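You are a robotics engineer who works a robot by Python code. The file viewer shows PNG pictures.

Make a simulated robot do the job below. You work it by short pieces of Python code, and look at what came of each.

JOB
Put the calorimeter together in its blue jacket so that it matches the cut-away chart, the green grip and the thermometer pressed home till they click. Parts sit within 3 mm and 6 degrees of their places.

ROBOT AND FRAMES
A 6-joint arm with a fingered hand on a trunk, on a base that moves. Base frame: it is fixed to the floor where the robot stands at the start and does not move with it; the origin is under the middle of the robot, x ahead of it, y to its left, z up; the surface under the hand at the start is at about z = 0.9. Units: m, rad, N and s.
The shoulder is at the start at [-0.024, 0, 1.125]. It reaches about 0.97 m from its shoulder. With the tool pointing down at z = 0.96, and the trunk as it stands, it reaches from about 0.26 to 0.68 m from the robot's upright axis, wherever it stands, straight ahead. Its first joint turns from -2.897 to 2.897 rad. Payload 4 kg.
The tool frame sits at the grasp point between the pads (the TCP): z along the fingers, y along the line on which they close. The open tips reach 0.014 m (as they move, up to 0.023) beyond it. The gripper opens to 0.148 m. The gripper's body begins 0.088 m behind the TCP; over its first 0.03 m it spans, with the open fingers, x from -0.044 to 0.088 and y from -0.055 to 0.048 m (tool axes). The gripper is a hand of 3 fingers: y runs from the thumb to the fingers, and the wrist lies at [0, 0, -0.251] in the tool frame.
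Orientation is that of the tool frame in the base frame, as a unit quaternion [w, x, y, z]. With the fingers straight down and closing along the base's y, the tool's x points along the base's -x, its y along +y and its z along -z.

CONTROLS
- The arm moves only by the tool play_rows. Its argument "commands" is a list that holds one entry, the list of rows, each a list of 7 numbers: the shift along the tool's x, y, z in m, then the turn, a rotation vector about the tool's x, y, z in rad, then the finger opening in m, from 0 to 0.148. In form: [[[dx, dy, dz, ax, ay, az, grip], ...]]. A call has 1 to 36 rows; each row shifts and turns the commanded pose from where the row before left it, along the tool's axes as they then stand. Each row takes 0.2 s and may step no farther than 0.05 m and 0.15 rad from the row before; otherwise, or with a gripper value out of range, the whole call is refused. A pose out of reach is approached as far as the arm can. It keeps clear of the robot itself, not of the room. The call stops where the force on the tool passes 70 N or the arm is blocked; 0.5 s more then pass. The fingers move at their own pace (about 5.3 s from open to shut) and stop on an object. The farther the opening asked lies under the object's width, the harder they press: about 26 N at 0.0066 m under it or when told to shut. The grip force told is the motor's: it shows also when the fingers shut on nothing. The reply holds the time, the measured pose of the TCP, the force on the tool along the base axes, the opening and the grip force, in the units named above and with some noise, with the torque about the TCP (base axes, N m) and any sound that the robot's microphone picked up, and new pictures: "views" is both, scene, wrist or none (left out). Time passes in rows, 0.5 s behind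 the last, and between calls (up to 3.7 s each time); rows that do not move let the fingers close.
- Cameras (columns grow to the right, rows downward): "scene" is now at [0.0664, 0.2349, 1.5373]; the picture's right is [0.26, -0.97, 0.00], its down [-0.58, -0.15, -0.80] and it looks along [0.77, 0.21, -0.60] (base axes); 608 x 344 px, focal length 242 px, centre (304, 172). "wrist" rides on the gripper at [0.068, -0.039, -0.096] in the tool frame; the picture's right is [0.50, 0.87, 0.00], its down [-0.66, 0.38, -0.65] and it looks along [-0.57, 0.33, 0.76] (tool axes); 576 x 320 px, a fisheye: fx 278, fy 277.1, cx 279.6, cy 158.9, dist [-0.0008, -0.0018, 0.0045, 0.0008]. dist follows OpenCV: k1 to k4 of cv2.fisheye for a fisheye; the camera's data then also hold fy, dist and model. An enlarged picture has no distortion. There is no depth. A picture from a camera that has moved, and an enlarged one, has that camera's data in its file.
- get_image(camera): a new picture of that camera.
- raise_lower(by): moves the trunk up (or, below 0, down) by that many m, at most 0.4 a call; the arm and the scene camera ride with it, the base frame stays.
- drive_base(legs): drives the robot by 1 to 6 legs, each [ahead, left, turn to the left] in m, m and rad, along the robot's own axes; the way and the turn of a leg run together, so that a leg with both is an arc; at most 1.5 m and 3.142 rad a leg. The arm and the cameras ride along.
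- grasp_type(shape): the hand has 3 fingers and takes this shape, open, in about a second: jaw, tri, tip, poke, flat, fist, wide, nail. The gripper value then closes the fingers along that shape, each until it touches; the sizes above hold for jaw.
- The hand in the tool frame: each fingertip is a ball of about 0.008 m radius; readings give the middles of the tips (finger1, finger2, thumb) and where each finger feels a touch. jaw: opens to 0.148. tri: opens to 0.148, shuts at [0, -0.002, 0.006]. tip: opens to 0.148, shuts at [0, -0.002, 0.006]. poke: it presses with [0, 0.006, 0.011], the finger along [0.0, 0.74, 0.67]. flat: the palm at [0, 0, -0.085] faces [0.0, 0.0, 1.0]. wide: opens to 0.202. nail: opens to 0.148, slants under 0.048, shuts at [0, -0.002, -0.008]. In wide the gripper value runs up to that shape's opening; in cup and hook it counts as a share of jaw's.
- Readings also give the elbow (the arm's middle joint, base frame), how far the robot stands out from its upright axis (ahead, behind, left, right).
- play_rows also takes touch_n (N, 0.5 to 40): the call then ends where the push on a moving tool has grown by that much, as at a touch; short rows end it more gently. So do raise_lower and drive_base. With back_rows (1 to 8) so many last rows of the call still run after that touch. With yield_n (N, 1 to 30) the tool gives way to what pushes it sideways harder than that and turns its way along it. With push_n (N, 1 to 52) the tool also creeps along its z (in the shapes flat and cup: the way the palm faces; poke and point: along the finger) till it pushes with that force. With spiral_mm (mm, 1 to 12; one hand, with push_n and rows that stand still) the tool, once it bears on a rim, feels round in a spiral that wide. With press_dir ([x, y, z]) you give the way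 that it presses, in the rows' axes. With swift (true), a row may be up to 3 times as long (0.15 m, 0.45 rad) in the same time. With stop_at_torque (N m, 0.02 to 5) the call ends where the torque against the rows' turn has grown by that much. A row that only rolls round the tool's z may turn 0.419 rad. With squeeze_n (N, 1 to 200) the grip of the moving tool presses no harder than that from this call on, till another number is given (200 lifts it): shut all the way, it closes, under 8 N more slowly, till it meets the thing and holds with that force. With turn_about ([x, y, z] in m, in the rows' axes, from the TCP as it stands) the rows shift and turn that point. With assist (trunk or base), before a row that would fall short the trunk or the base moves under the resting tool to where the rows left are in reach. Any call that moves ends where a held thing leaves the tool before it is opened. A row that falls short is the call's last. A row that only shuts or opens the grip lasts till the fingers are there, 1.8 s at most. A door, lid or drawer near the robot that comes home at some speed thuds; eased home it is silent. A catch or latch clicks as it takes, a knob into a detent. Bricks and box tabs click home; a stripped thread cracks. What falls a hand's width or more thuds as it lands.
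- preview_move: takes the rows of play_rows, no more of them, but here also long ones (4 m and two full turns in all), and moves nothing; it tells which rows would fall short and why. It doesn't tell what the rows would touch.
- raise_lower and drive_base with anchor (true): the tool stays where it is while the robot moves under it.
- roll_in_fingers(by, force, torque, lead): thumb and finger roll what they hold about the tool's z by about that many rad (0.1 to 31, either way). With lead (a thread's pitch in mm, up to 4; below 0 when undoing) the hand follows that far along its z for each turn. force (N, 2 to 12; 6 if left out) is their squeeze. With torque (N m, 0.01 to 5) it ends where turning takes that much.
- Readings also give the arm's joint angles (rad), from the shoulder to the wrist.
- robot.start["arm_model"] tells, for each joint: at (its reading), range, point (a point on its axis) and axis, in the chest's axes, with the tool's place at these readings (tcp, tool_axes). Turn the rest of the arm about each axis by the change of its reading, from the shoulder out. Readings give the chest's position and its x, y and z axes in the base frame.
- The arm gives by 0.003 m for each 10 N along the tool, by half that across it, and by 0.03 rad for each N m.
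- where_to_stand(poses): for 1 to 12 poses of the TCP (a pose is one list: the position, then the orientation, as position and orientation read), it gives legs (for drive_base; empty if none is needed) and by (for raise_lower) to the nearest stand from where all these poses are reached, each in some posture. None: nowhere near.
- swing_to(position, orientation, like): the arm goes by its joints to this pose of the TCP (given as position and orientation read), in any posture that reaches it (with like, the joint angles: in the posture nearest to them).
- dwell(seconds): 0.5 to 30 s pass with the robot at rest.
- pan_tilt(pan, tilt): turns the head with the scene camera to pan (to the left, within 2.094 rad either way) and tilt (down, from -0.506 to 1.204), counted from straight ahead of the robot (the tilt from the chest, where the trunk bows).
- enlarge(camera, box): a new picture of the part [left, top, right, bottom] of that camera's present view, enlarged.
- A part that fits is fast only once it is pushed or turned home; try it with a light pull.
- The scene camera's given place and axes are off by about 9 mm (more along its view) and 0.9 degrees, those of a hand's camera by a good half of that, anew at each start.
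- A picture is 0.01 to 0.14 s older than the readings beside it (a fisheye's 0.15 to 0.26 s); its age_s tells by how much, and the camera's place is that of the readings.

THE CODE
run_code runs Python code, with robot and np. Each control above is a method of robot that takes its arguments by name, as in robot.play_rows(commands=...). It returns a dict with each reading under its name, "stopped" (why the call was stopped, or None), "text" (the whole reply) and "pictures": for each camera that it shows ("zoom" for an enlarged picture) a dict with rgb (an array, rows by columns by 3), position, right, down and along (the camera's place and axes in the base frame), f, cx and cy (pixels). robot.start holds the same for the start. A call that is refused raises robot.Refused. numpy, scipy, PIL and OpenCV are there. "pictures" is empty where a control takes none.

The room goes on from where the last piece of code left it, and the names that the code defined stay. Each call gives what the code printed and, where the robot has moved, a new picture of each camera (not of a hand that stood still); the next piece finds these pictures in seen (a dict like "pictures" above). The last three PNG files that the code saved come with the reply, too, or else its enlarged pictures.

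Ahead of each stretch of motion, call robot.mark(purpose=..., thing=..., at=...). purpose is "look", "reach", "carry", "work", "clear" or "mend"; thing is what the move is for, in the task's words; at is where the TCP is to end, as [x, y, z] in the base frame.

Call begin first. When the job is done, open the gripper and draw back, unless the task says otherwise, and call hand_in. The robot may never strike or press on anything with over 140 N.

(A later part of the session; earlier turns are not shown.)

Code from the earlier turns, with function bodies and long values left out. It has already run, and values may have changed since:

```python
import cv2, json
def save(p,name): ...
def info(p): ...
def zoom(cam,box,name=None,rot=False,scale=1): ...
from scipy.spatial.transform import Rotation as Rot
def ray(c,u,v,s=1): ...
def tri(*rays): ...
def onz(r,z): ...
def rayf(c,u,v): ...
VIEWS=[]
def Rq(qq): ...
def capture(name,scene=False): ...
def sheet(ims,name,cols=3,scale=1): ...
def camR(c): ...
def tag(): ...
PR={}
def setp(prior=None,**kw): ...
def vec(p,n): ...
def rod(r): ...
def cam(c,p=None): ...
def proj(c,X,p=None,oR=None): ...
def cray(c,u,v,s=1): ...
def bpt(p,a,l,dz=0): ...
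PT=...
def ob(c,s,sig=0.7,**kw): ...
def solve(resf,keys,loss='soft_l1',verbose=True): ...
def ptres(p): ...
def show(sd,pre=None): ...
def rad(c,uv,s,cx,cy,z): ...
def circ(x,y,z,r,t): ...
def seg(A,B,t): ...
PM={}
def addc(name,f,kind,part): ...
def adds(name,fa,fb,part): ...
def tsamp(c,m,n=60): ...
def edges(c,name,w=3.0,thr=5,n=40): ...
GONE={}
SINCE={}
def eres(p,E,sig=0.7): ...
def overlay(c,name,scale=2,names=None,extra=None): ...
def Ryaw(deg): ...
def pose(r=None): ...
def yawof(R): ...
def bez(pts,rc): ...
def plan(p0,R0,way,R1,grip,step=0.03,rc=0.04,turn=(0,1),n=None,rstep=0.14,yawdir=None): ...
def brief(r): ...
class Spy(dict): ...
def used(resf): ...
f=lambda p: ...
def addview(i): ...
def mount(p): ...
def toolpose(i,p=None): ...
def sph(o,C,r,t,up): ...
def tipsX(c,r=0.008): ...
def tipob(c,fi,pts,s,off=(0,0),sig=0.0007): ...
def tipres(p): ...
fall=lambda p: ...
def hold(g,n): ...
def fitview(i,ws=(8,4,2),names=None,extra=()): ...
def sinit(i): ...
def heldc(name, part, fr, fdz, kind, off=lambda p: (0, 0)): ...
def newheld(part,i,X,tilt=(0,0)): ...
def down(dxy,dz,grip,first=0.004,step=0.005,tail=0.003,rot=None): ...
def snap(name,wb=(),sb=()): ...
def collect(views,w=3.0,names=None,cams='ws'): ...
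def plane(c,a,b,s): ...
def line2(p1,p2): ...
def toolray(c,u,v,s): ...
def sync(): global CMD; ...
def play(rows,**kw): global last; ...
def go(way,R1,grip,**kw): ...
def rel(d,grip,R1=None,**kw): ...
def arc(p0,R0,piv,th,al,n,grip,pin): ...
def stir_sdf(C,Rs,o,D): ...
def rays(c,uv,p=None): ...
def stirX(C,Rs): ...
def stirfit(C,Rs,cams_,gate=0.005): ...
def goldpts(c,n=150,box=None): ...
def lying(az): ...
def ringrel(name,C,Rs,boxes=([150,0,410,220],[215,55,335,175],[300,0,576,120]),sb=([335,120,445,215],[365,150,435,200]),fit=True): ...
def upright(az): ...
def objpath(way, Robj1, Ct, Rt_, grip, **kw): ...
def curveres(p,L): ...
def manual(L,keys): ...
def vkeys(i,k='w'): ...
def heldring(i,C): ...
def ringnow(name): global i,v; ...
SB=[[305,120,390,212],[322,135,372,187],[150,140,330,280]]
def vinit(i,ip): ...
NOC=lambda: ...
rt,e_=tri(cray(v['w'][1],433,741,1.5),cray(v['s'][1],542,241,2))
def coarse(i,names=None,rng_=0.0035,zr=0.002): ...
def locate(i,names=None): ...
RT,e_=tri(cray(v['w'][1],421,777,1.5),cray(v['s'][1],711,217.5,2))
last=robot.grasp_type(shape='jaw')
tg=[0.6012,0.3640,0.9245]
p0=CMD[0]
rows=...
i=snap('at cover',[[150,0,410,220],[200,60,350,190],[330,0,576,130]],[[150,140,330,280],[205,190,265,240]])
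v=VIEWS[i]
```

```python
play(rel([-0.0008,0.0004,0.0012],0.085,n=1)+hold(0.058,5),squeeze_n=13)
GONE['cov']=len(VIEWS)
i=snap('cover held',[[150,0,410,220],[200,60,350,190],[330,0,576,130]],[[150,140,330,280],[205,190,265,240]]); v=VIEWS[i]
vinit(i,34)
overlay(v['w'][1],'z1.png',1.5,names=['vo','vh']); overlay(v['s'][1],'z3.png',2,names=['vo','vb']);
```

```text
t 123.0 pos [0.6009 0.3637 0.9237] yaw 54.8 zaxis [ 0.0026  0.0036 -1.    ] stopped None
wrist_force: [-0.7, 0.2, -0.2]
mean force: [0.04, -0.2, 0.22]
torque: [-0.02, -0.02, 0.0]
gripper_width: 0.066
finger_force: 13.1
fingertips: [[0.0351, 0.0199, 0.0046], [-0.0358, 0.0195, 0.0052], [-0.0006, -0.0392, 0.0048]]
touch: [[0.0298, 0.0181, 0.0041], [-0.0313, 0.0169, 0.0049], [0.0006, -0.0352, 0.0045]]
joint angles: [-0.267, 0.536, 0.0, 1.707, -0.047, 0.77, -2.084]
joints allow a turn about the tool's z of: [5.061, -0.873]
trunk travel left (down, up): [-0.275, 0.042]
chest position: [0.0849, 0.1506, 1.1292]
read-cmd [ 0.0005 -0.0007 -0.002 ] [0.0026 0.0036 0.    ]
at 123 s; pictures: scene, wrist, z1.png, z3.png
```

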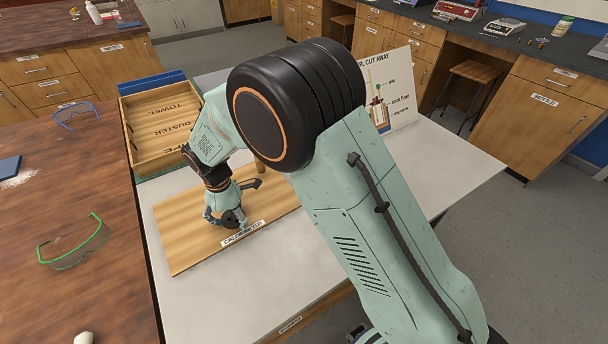

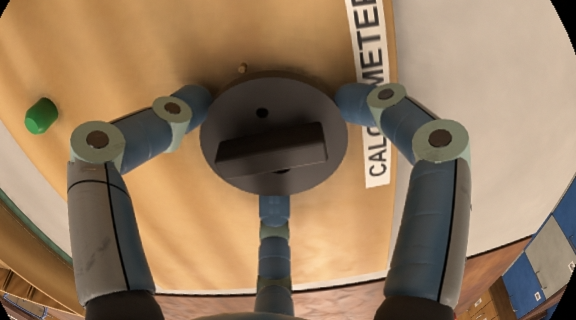

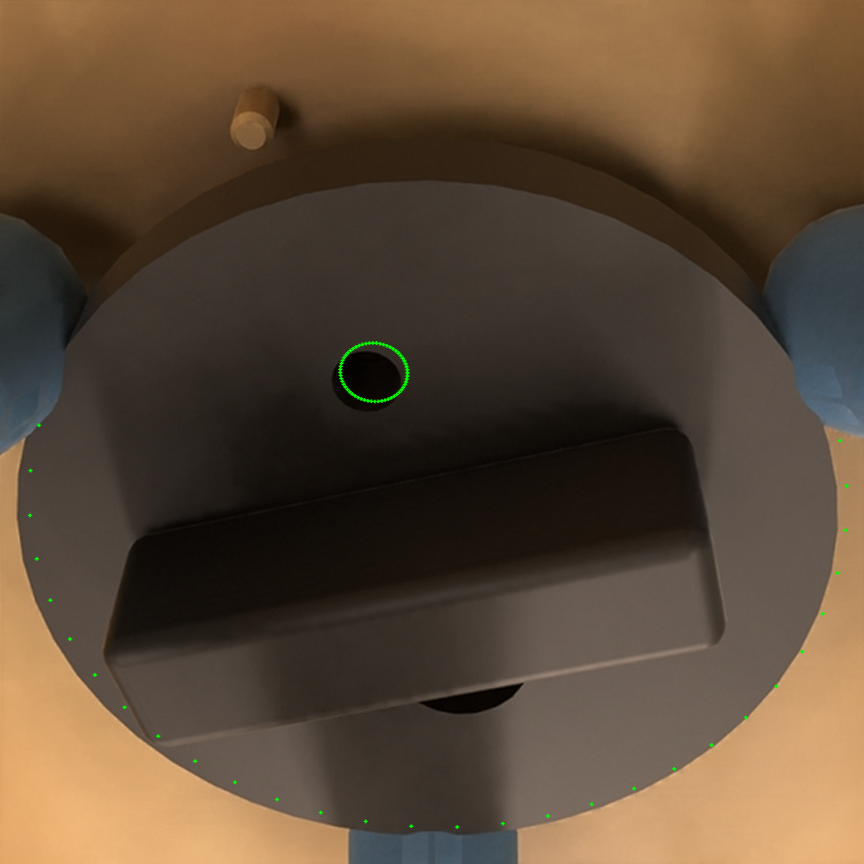

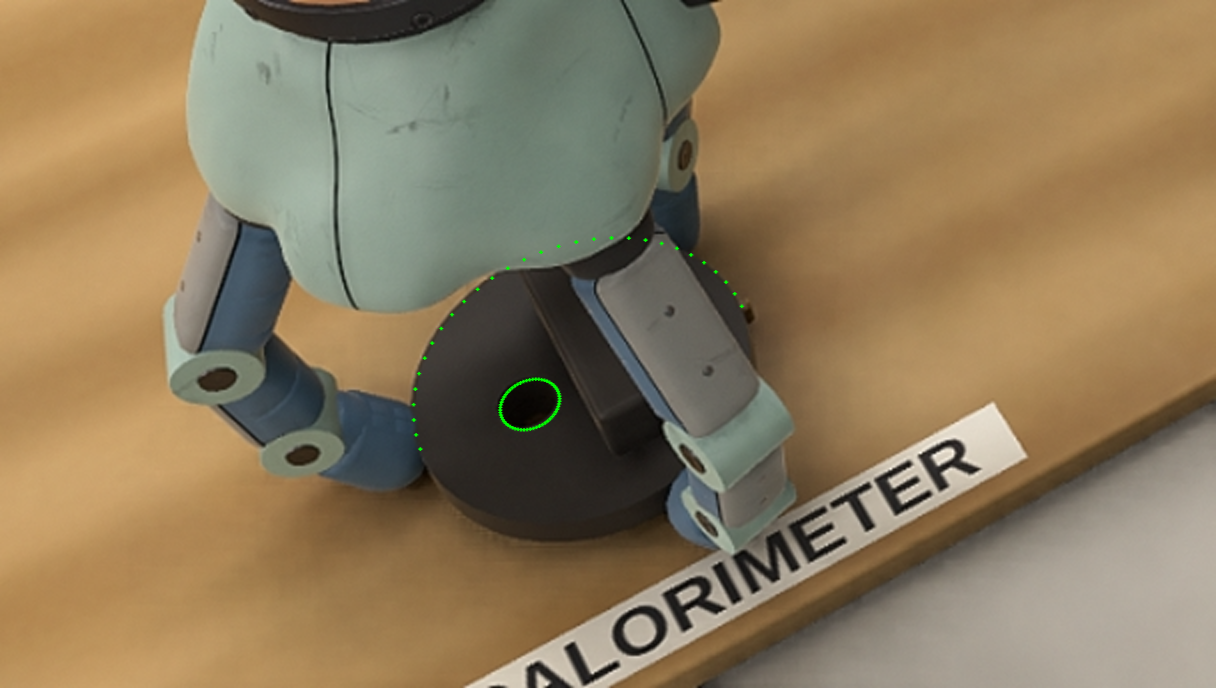

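```python
tg=[0.5504,0.0261,1.103]
robot.mark(purpose='carry',thing='cover',at=[tg[0],tg[1],1.034])
p0=CMD[0]
rows=go([[p0[0],p0[1],1.03],[0.57,0.15,1.135],[tg[0],tg[1],1.14],tg],Ryaw(56.5),0.058,rc=[0.07,0.06,0.025],step=0.03)
print(len(rows),robot.preview_move(commands=[rows+[[0,0,0.07,0,0,0,0.058]]])['text'])
play(rows+hold(0.058,3))
WB=[[150,0,410,220],[195,60,355,200],[205,0,345,90],[100,100,460,320]]; SB=[[305,110,390,212],[322,130,375,187],[150,140,330,280]]
i=snap('cover over rod',WB,SB); v=VIEWS[i]; GONE['l2f']=i; GONE['c2o']=i
addc('c2n',lambda p:(p['c2x'],p['c2y'],p['c2z'],p['c2r']),'near','c2'); PM['c2n']['cams']='w'; SINCE['c2n']=i
locate(i)
HO=np.hypot(PR['holey']-PR['covy'],PR['holex']-PR['covx']); BO=np.hypot(PR['bigy']-PR['covy'],PR['bigx']-PR['covx'])
setp(0.0005,covh=0.008)
def heldcover(i,C,az):
    n=f'h{i}'; ks=newheld(n,i,C); setp(None,**{n+'p':az})
    heldc(n+'o',n,lambda p:p['covr'],lambda p:0,'all'); heldc(n+'b',n,lambda p:p['covr'],lambda p:-p['covh'],'near')
    heldc(n+'h',n,lambda p:p['holer'],lambda p:0,'all',off=lambda p:(HO*np.cos(p[n+'p']),HO*np.sin(p[n+'p'])))
    heldc(n+'g',n,lambda p:p['bigr'],lambda p:0,'all',off=lambda p:(-BO*np.cos(p[n+'p']),-BO*np.sin(p[n+'p']))); PM[n+'g']['cams']='s'
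    return ks+[n+'p']
T,Rt=toolpose(i); ks=heldcover(i,T+[0,0,-0.001],np.radians(-78.8))
RT=np.array([0.5534,0.0087,1.0803]); rodX=[np.c_[np.full(30,RT[0]),np.full(30,RT[1]),np.linspace(0.99,RT[2],30)]]
overlay(v['w'][1],'z1.png',1.5,extra=rodX); overlay(v['w'][2],'z2.png',1.5,extra=rodX); overlay(v['s'][1],'z3.png',2,extra=rodX);
```

```text
20 every row is in reach
fingertips at the last pose, as now bent (base frame): [[0.514, 0.008, 1.028], [0.553, 0.066, 1.028], [0.584, 0.004, 1.028]]
t 127.7 pos [0.5507 0.0264 1.1044] yaw 56.3 zaxis [ 0.0009 -0.0018 -1.    ] stopped None
wrist_force: [0.1, 0.4, 0.2]
mean force: [0.02, -0.1, -0.16]
torque: [-0.04, 0.0, 0.03]
gripper_width: 0.066
finger_force: 12.8
fingertips: [[0.0351, 0.0199, 0.0046], [-0.0358, 0.0195, 0.0052], [-0.0006, -0.0392, 0.0048]]
touch: [[0.03, 0.0184, 0.0053], [-0.0311, 0.0172, 0.0049], [0.0013, -0.0351, 0.0048]]
joint angles: [0.464, 0.129, 0.0, 1.796, 0.065, 1.096, -2.901]
joints allow a turn about the tool's z of: [5.76, 0.0]
trunk travel left (down, up): [-0.275, 0.042]
chest position: [0.0849, 0.1505, 1.1292]
read-cmd [0.0003 0.0003 0.0014] [ 0.0009 -0.0018  0.    ]
rms 0.4644320992142811 700
view 36 true TCP [0.5505 0.0264 1.1042] minus read [-0.0002 -0.     -0.0002] z axis [ 0.0008 -0.0021 -1.    ] yaw 56.40 ['CD', 'L1L2', 'L2L4', 'L4L3', 'c2n', 'gt', 'jb', 'jo2', 'l2o']
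at 128 s; pictures: scene, wrist, z1.png, z2.png, z3.png
```

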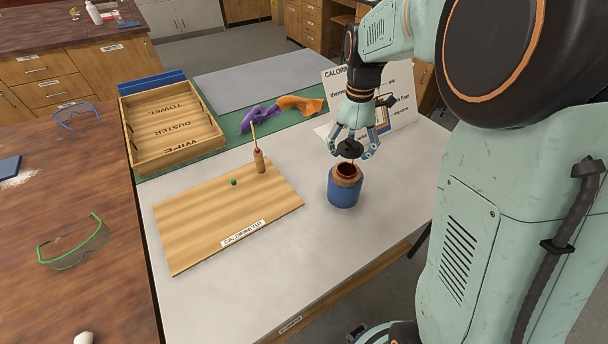

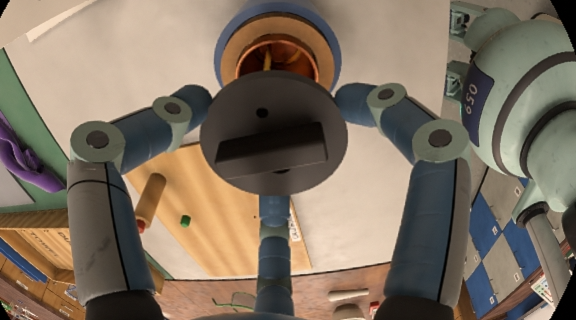

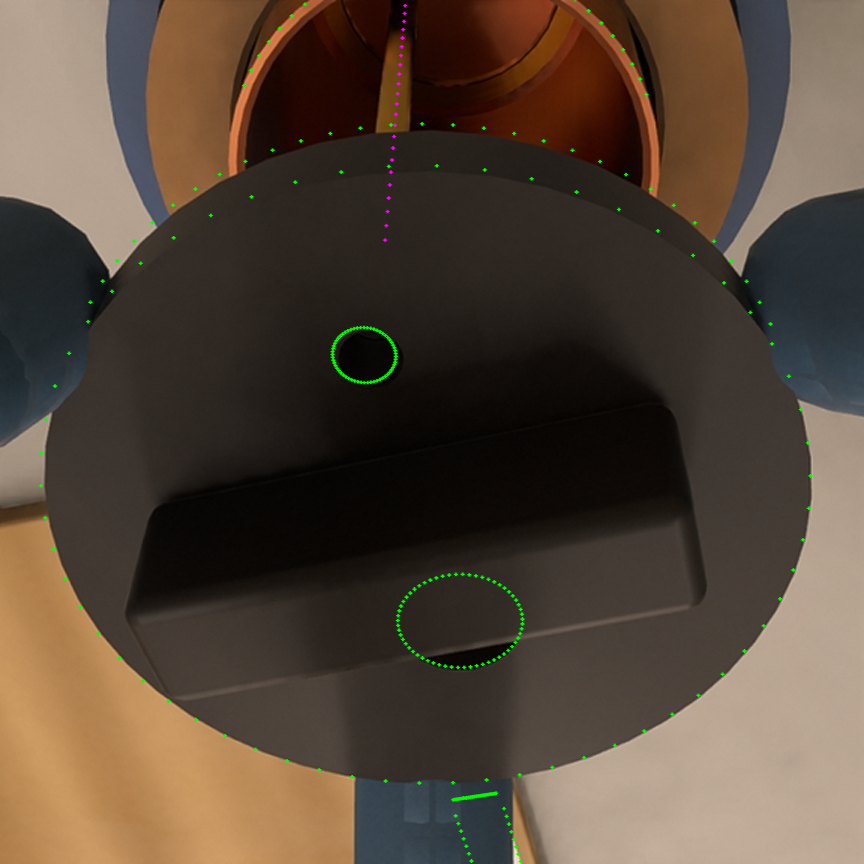

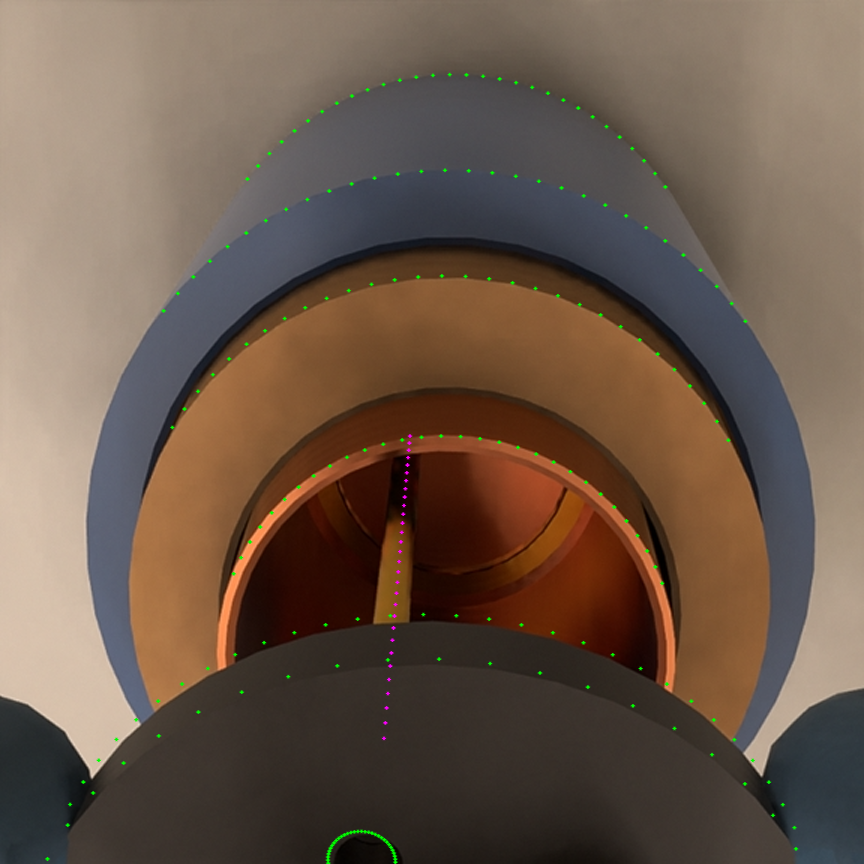

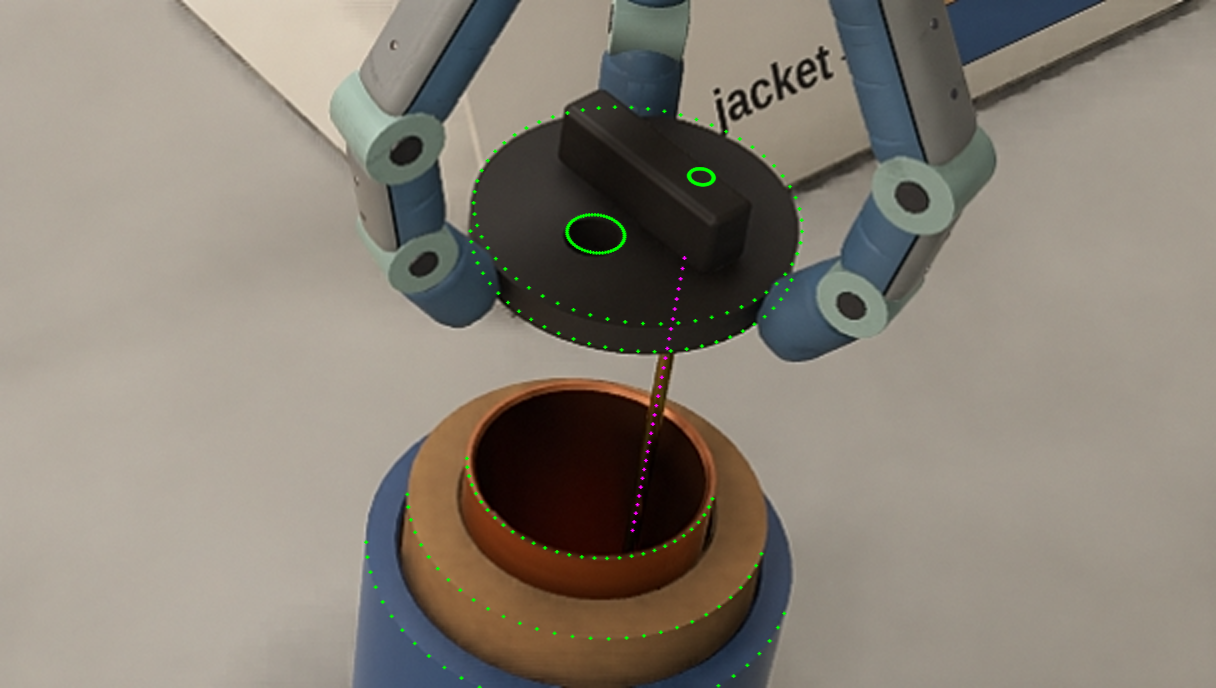

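```python
_edges=edges
def edges(c,name,w=3.0,thr=5,n=40): return _edges(c,name,w,2.0 if name[0]=='h' else thr,n)
def coverreport(i,ks,ws=(5,2.5,1.5)):
    n=f'h{i}'
    for w in ws[:-1]:
        Ei=collect([i],w,[n+k for k in 'obhg']); solve(lambda p:eres(p,Ei,1.0),ks,verbose=False)
    sd=fitview(i,ws=ws[-1:],extra=ks+['covh']); show(sd,(n,'covh'))
    Rr=rod([PR[n+'a'],PR[n+'b'],0]); C=np.array([PR[n+k] for k in 'xyz']); h=np.array([HO*np.cos(PR[n+'p']),HO*np.sin(PR[n+'p']),0])
    hb=C+Rr@(h-[0,0,0.0147]); print('az',np.degrees(PR[n+'p']),'hole top',C+Rr@h,'bottom',hb,'rod-hole',RT-hb,'can-cover',np.array([PR['c2x'],PR['c2y']])-C[:2]); return hb
hb=coverreport(i,ks)
overlay(v['w'][1],'z1.png',1.5,extra=rodX);
```

```text
rms 0.36964148215826986 1457
view 36 true TCP [0.5504 0.0265 1.1039] minus read [-0.0003  0.0001 -0.0005] z axis [ 0.0013 -0.0025 -1.    ] yaw 56.38 ['CD', 'L1L2', 'L2L4', 'L3L1', 'L4L3', 'c2n', 'gt', 'h36b', 'h36g', 'h36h', 'h36o', 'jb', 'jo2', 'l2o']
covh 0.0078±0.0001; h36x 0.5503±0.0001; h36y 0.0271±0.0000; h36z 1.1026±0.0001; h36a -0.0030±0.0012; h36b 0.0019±0.0013; h36p -1.3936±0.0018
az -79.84695017638761 hole top [0.5536 0.0084 1.1026] bottom [0.5536 0.0083 1.0879] rod-hole [-0.0002  0.0004 -0.0076] can-cover [-0.0007  0.0007]
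at 128 s; pictures: z1.png
```

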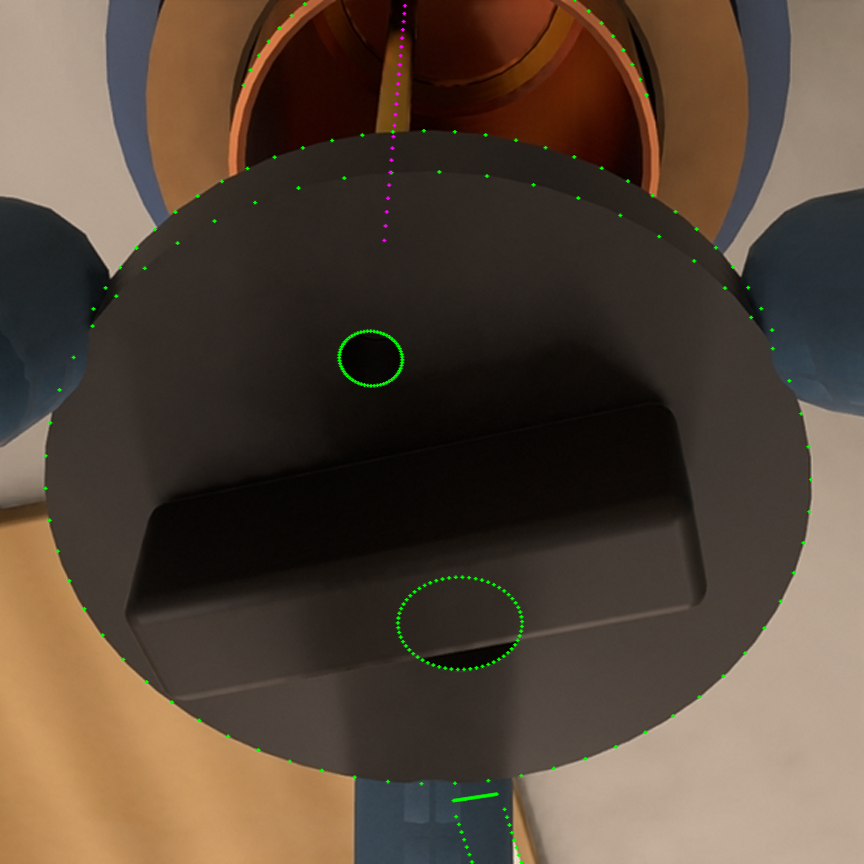

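```python
def covernow(name):
    global i,v
    ip=i; T0,R0_=toolpose(ip); C0=np.array([PR[f'h{ip}{k}'] for k in 'xyz'])
    i=snap(name,WB,SB); v=VIEWS[i]; locate(i); T,Rt=toolpose(i)
    ks=heldcover(i,T+Rt@R0_.T@(C0-T0),PR[f'h{ip}p']); hb=coverreport(i,ks)
    overlay(v['w'][1],'z1.png',1.5,extra=[RT]); overlay(v['s'][1],'z3.png',2,extra=[RT]); return hb
play(rel([-0.0003,0.0005,-0.029],0.058,step=0.0025)+hold(0.058,1),touch_n=2)
GONE['c2n']=len(VIEWS)
hb=covernow('rod through')
```

```text
t 131.2 pos [0.5506 0.0278 1.075 ] yaw 56.3 zaxis [ 0.0009 -0.0018 -1.    ] stopped None
wrist_force: [0.5, 0.7, -0.5]
torque: [0.01, 0.0, -0.03]
gripper_width: 0.066
finger_force: 12.7
fingertips: [[0.0351, 0.0199, 0.0046], [-0.0358, 0.0195, 0.0052], [-0.0006, -0.0392, 0.0048]]
touch: [[0.0303, 0.018, 0.0048], [-0.0298, 0.0167, 0.0049], [0.0013, -0.0348, 0.0046]]
joint angles: [0.461, 0.159, 0.0, 1.847, 0.066, 1.018, -2.902]
joints allow a turn about the tool's z of: [5.934, 0.0]
trunk travel left (down, up): [-0.275, 0.042]
chest position: [0.0849, 0.1505, 1.1292]
read-cmd [0.0005 0.0012 0.001 ] [ 0.0009 -0.0018  0.    ]
rms 0.4144421949345179 555
view 37 true TCP [0.5498 0.0267 1.0738] minus read [-0.0008 -0.0011 -0.0012] z axis [-0.0002 -0.0008 -1.    ] yaw 56.30 ['CD', 'L1L2', 'L2L4', 'L4L3', 'jb', 'jo2', 'l2o']
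rms 0.35985538998836747 1313
view 37 true TCP [0.5498 0.0266 1.0741] minus read [-0.0008 -0.0012 -0.0009] z axis [-0.0001 -0.0004 -1.    ] yaw 56.37 ['CD', 'L1L2', 'L2L4', 'L3L1', 'L4L3', 'gt', 'h37b', 'h37g', 'h37h', 'h37o', 'jb', 'jo2', 'l2o']
covh 0.0077±0.0001; h37x 0.5495±0.0001; h37y 0.0272±0.0000; h37z 1.0728±0.0001; h37a -0.0026±0.0012; h37b 0.0026±0.0013; h37p -1.3887±0.0019
az -79.56645128248996 hole top [0.5529 0.0085 1.0728] bottom [0.5529 0.0084 1.0581] rod-hole [0.0005 0.0003 0.0222] can-cover [0.0001 0.0006]
at 131 s; pictures: scene, wrist, z1.png, z3.png
```

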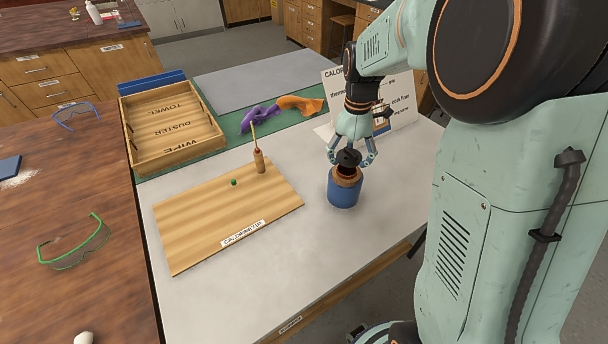

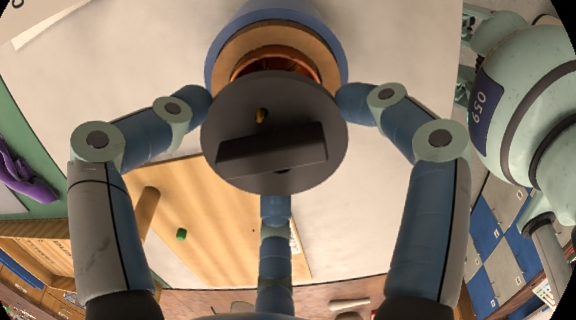

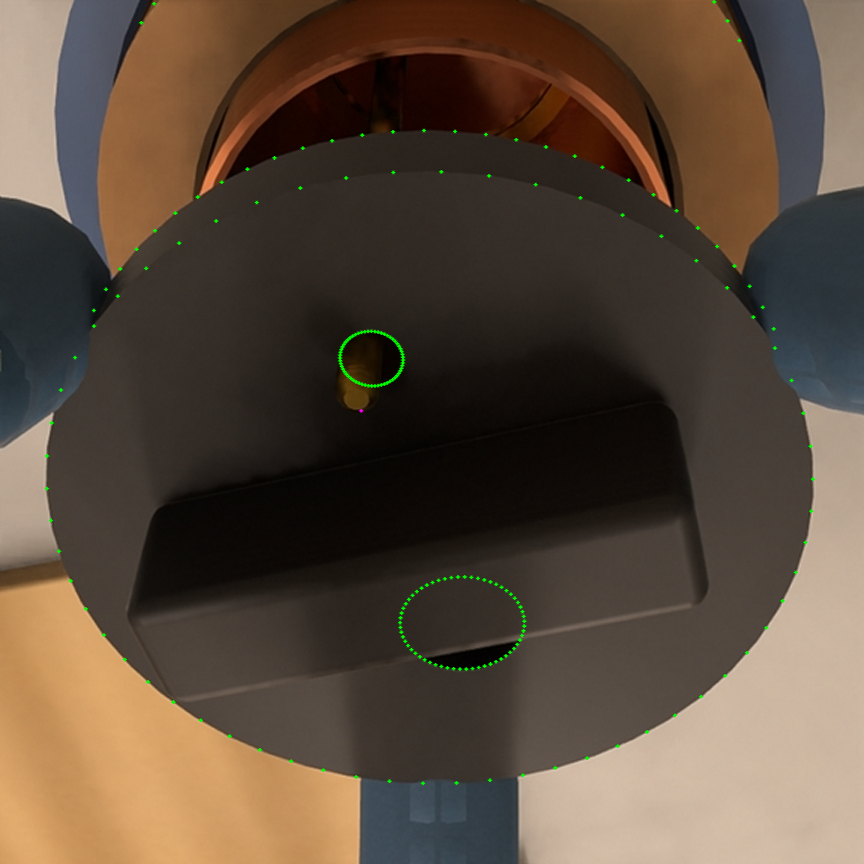

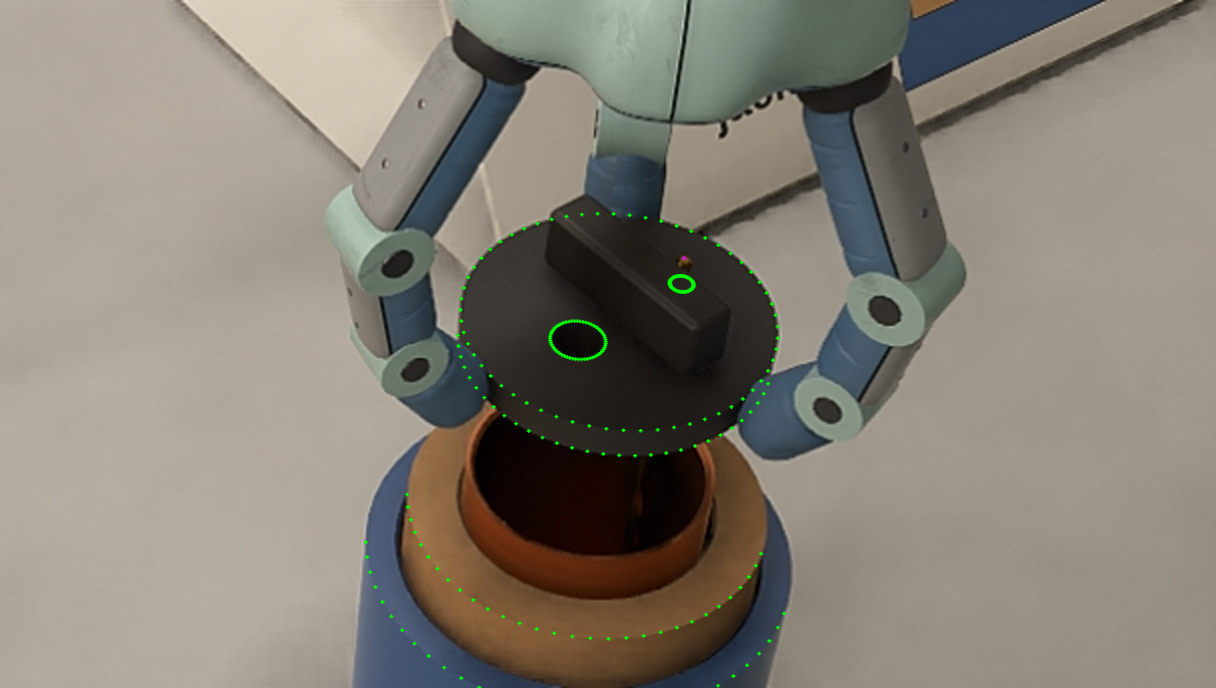

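```python
play(rel([0.0001,0.0004,-0.042],0.058,step=0.0045),touch_n=4)
hb=covernow('cover seated')
```

```text
t 134.5 pos [0.55   0.0253 1.0343] yaw 56.3 zaxis [-0.0008 -0.0027 -1.    ] stopped stopped in row 13: the force on the tool changed by as much as was asked; the commanded pose now lies on the row's line, as far along as the tool got
wrist_force: [0.6, 0.2, 0.4]
torque: [0.01, 0.01, -0.01]
gripper_width: 0.0659
finger_force: 12.7
fingertips: [[0.0351, 0.0199, 0.0046], [-0.0358, 0.0195, 0.0052], [-0.0006, -0.0392, 0.0048]]
touch: [[0.0303, 0.0174, 0.0052], [-0.0318, 0.0174, 0.0051], [0.0004, -0.0351, 0.0051]]
joint angles: [0.456, 0.211, 0.0, 1.901, 0.072, 0.909, -2.906]
joints allow a turn about the tool's z of: [5.934, 0.0]
trunk travel left (down, up): [-0.275, 0.042]
chest position: [0.0848, 0.1505, 1.1292]
stopped in row 13: the force on the tool changed by as much as was asked; the commanded pose now lies on the row's line, as far along as the tool got
cmd [0.5502 0.026  1.034 ] [ 0.0005 -0.0008 -1.    ] 56.44 fit 0.0003
read-cmd [-0.0002 -0.0007  0.0003] [-0.0014 -0.0019  0.    ]
rms 0.3632588607522497 540
view 38 true TCP [0.5502 0.0266 1.0333] minus read [ 0.0002  0.0013 -0.001 ] z axis [ 0.0012 -0.0009 -1.    ] yaw 56.34 ['CD', 'L1L2', 'L2L4', 'L4L3', 'gt', 'jb', 'jo2', 'l2o']
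rms 0.3459287031445748 1313
view 38 true TCP [0.5501 0.0266 1.0334] minus read [ 0.0001  0.0013 -0.0009] z axis [ 0.0014 -0.0011 -1.    ] yaw 56.34 ['CD', 'L1L2', 'L2L4', 'L3L1', 'L4L3', 'gt', 'h38b', 'h38g', 'h38h', 'h38o', 'jb', 'jo2', 'l2o']
covh 0.0077±0.0001; h38x 0.5501±0.0000; h38y 0.0272±0.0000; h38z 1.0324±0.0001; h38a 0.0010±0.0012; h38b 0.0021±0.0013; h38p -1.4013±0.0019
az -80.28849074944156 hole top [0.5533 0.0085 1.0324] bottom [0.5533 0.0085 1.0177] rod-hole [0.0001 0.0002 0.0626] can-cover [-0.0006  0.0006]
at 134 s; pictures: scene, wrist, z1.png, z3.png
```

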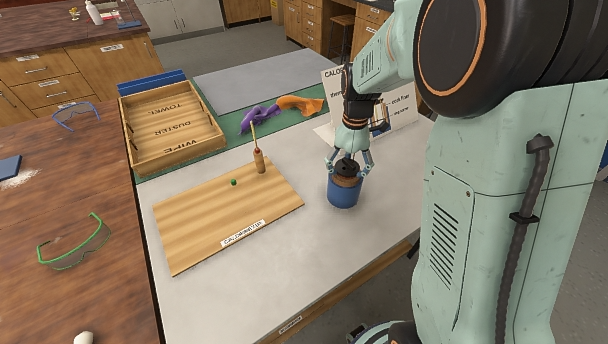

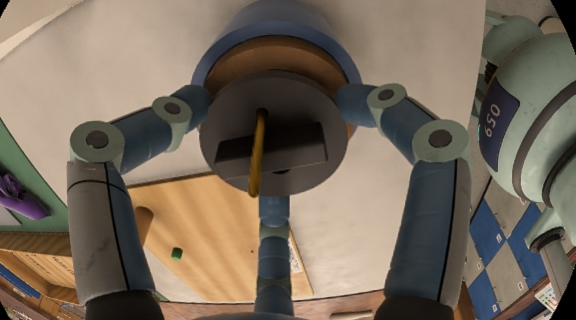

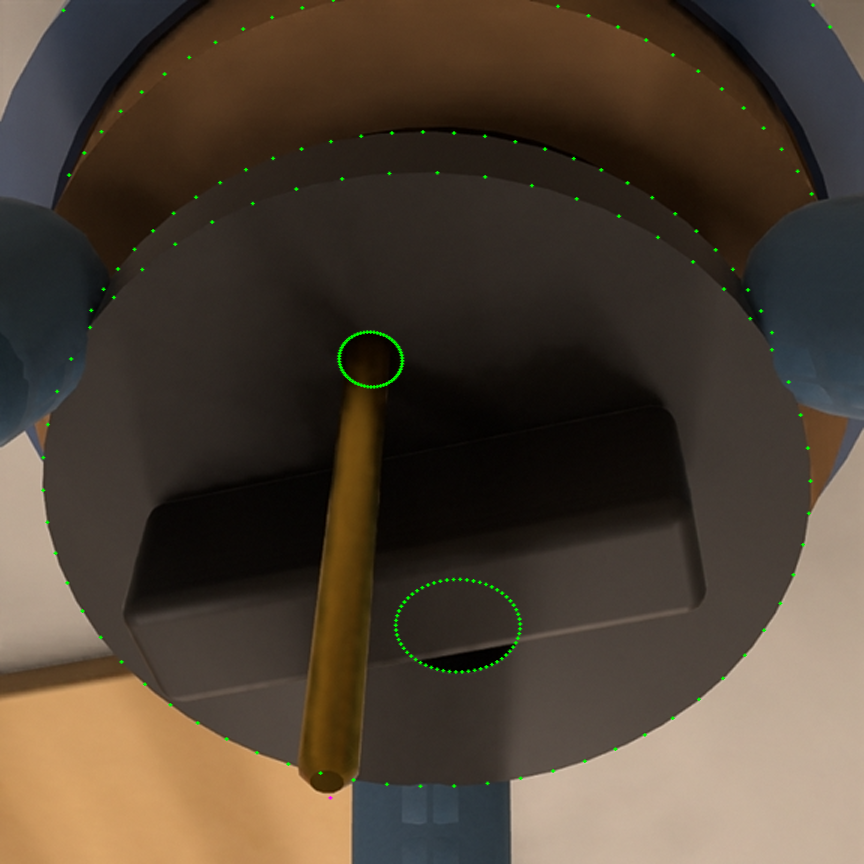

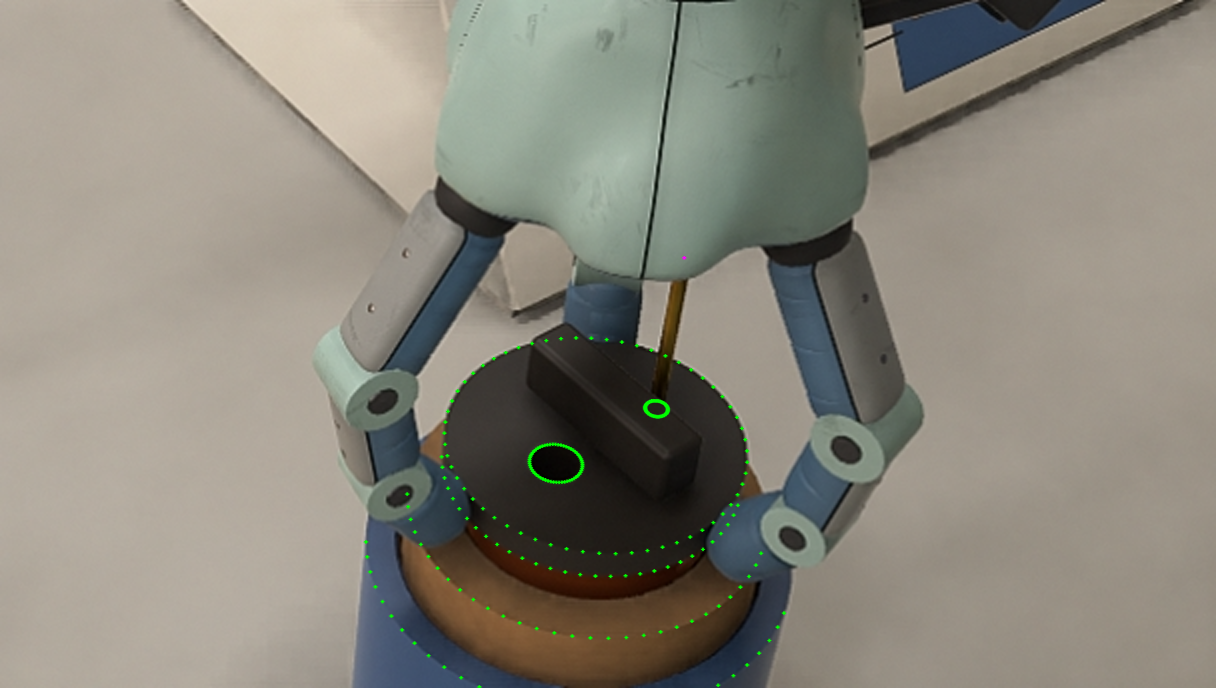

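```python
print('rod top from here',onz(cray(v['w'][1],326,782,1.5),1.0797),onz(cray(v['w'][1],326,782,1.5),1.0803))
robot.mark(purpose='clear',thing='cover',at=[0.55,0.026,1.115])
play(hold(0.08,1))
tg=[0.7402,0.3324,0.9252]
robot.mark(purpose='reach',thing='green grip',at=tg)
p0=CMD[0]
rows,Ps,Rs=plan(CMD[0],CMD[1],[[p0[0],p0[1],1.135],[0.625,0.27,1.08],[tg[0],tg[1],0.99],tg],Ryaw(20),lambda u:0.08 if u<0.27 else 0.034,rc=[0.03,0.08,0.035],step=0.03,turn=(0.25,0.75))
print(len(rows),robot.preview_move(commands=[rows])['text'])
th=np.array([PR['thx'],PR['thy']]); print('min dist TCP',np.min(np.linalg.norm(Ps[:,:2]-th,axis=1)),'cam',min(np.linalg.norm((p+R@[0.09,-0.052,-0.1])[:2]-th) for p,R in zip(Ps,Rs)))
play(rows+hold(0.034,2))
i=snap('at grip',[[150,0,410,220],[220,70,330,180],[330,0,576,130],[0,0,150,160]],[[150,140,330,280],[210,160,260,205]]); v=VIEWS[i]
locate(i); print('grip',PT['grip'](PR))
overlay(v['w'][1],'z1.png',1.5); overlay(v['w'][3],'z2.png',1.5,extra=[PT['col'](PR)]); overlay(v['s'][1],'z3.png',2);
```

```text
rod top from here [0.5536 0.008  1.0797] [0.5535 0.0073 1.0803]
t 135.4 pos [0.55   0.0253 1.0339] yaw 56.5 zaxis [ 0.0019 -0.0035 -1.    ] stopped None
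wrist_force: [-0.5, 0.0, 0.6]
mean force: [0.08, -0.17, 0.59]
torque: [-0.02, 0.0, 0.02]
gripper_width: 0.0794
finger_force: 0.0
fingertips: [[0.0404, 0.0245, 0.0061], [-0.041, 0.0239, 0.0063], [0.0001, -0.048, 0.0055]]
joint angles: [0.456, 0.213, 0.0, 1.901, 0.072, 0.909, -2.904]
joints allow a turn about the tool's z of: [5.934, 0.0]
trunk travel left (down, up): [-0.275, 0.042]
chest position: [0.0849, 0.1505, 1.1292]
read-cmd [-0.0002 -0.0007 -0.0001] [ 0.0013 -0.0027  0.    ]
22 every row is in reach
fingertips at the last pose, as now bent (base frame): [[0.694, 0.341, 0.919], [0.771, 0.368, 0.919], [0.757, 0.287, 0.92]]
min dist TCP 0.09686948783923824 cam 0.08682947648503662
t 140.3 pos [0.7417 0.3317 0.925 ] yaw 20.1 zaxis [ 0.001  -0.0059 -1.    ] stopped None
wrist_force: [0.4, 0.8, -0.3]
mean force: [-0.29, -0.07, 0.15]
torque: [0.0, 0.0, 0.02]
gripper_width: 0.0343
finger_force: 0.1
fingertips: [[0.0206, 0.0127, 0.0062], [-0.021, 0.0122, 0.0056], [0.0004, -0.0254, 0.0059]]
joint angles: [-0.134, 0.831, 0.0, 1.108, -0.024, 1.07, -1.634]
joints allow a turn about the tool's z of: [4.538, -1.222]
trunk travel left (down, up): [-0.275, 0.042]
chest position: [0.0849, 0.1505, 1.1292]
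read-cmd [ 0.0015 -0.0007 -0.0002] [ 0.001  -0.0059  0.    ]
rms 0.5580372643663578 294
view 39 true TCP [0.7396 0.331  0.9255] minus read [-0.0021 -0.0007  0.0005] z axis [ 0.005  -0.0037 -1.    ] yaw 20.14 ['CD', 'L1L2', 'L2L4', 'L3L1', 'L4L3', 'gt']
grip [0.7396 0.3325 0.9257]
at 140 s; pictures: scene, wrist, z1.png, z2.png, z3.png
```

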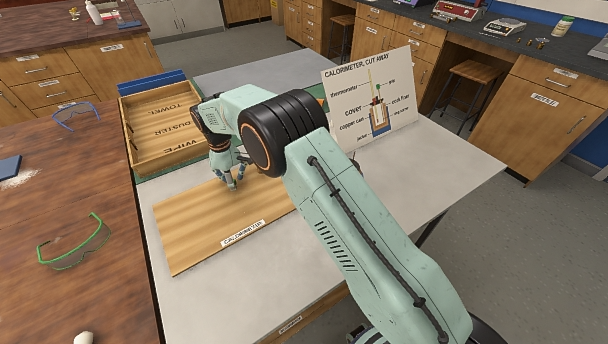

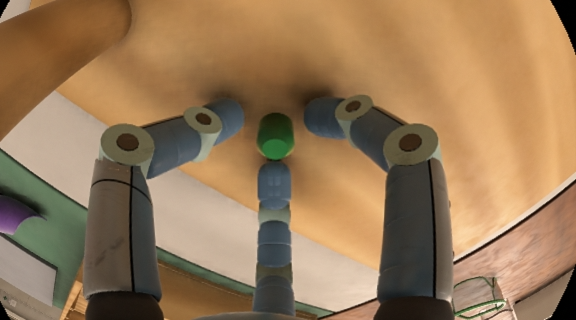

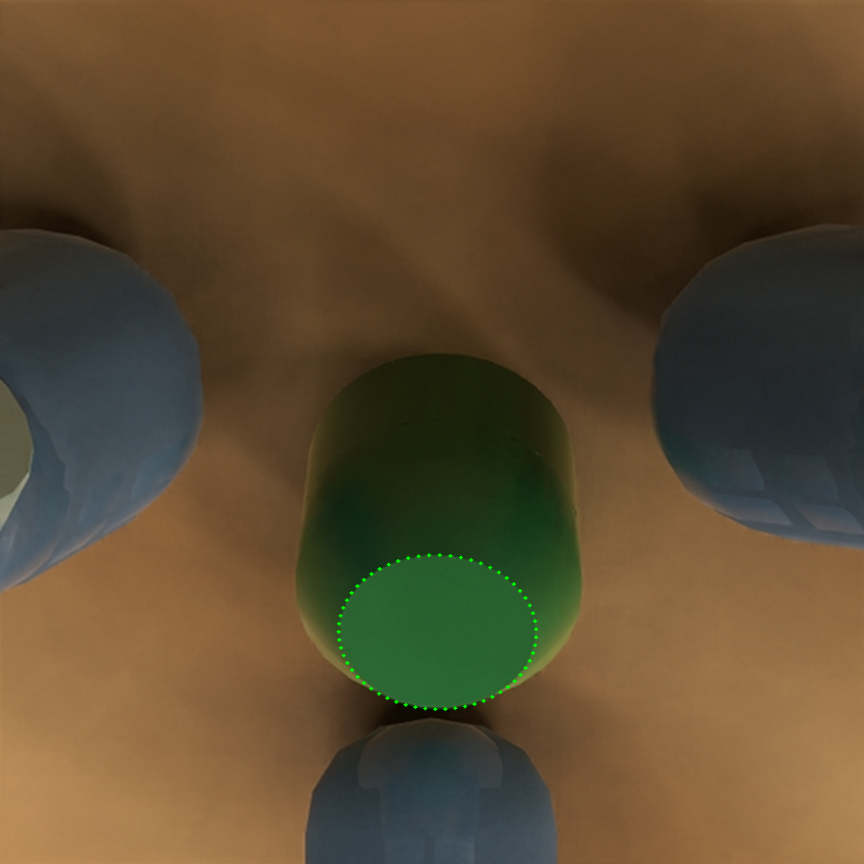

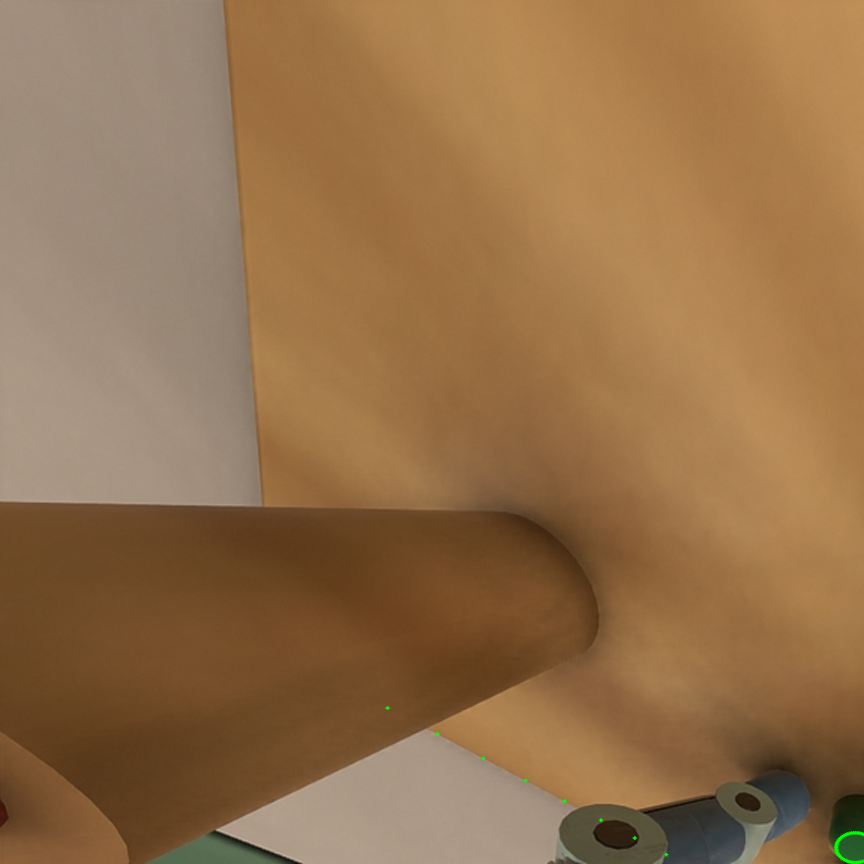

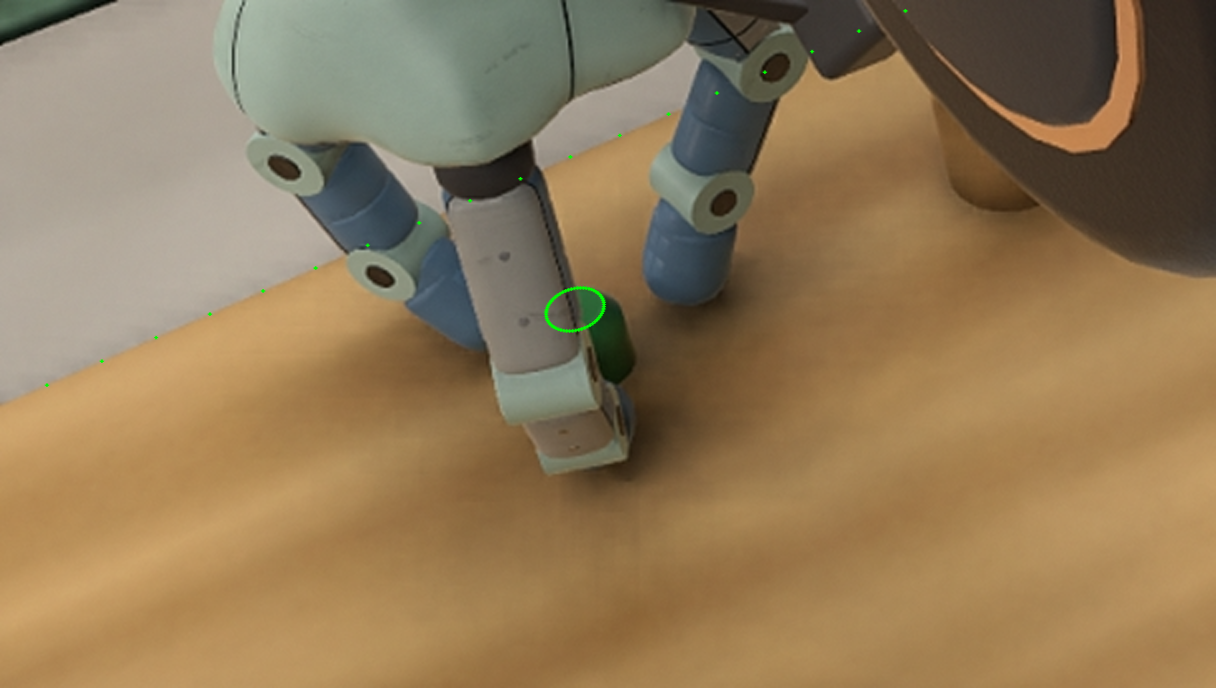

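```python
play(rel([0.0,0.0012,-0.001],0.0,n=1)+hold(0.0,6),squeeze_n=10)
GONE['grip']=len(VIEWS)
i=snap('grip held',[[150,0,410,220],[220,70,330,180]],[[210,160,260,205]]); v=VIEWS[i]; vinit(i,39)
X=[circ(PR['grx'],PR['gry'],PR['bz']+h_,r_,np.linspace(0,6.28,40)) for h_,r_ in ((0,0.009),(0.013,0.009),(0.0172,0.0061))]
sheet([overlay(VIEWS[39]['w'][1],None,1.3,names=[],extra=X),overlay(v['w'][1],None,1.3,names=[],extra=X)],'z1.png',cols=2)
```

```text
t 141.9 pos [0.74   0.3325 0.9225] yaw 20.1 zaxis [ 0.001  -0.0059 -1.    ] stopped None
wrist_force: [0.6, 0.3, 1.1]
mean force: [0.34, 0.75, 1.73]
torque: [0.04, 0.01, 0.01]
gripper_width: 0.0142
finger_force: 10.0
fingertips: [[0.0121, 0.0078, 0.0063], [-0.0114, 0.0067, 0.0056], [0.0002, -0.0142, 0.0056]]
touch: [[0.0083, 0.0039, 0.006], [-0.0072, 0.0041, 0.006], [0.0011, -0.0088, 0.0054]]
joint angles: [-0.136, 0.831, 0.0, 1.112, -0.024, 1.068, -1.632]
joints allow a turn about the tool's z of: [4.538, -1.396]
trunk travel left (down, up): [-0.275, 0.042]
chest position: [0.0848, 0.1505, 1.1292]
read-cmd [-0.0002 -0.0011 -0.0017] [ 0.001  -0.0059  0.    ]
at 142 s; pictures: scene, wrist, z1.png
```

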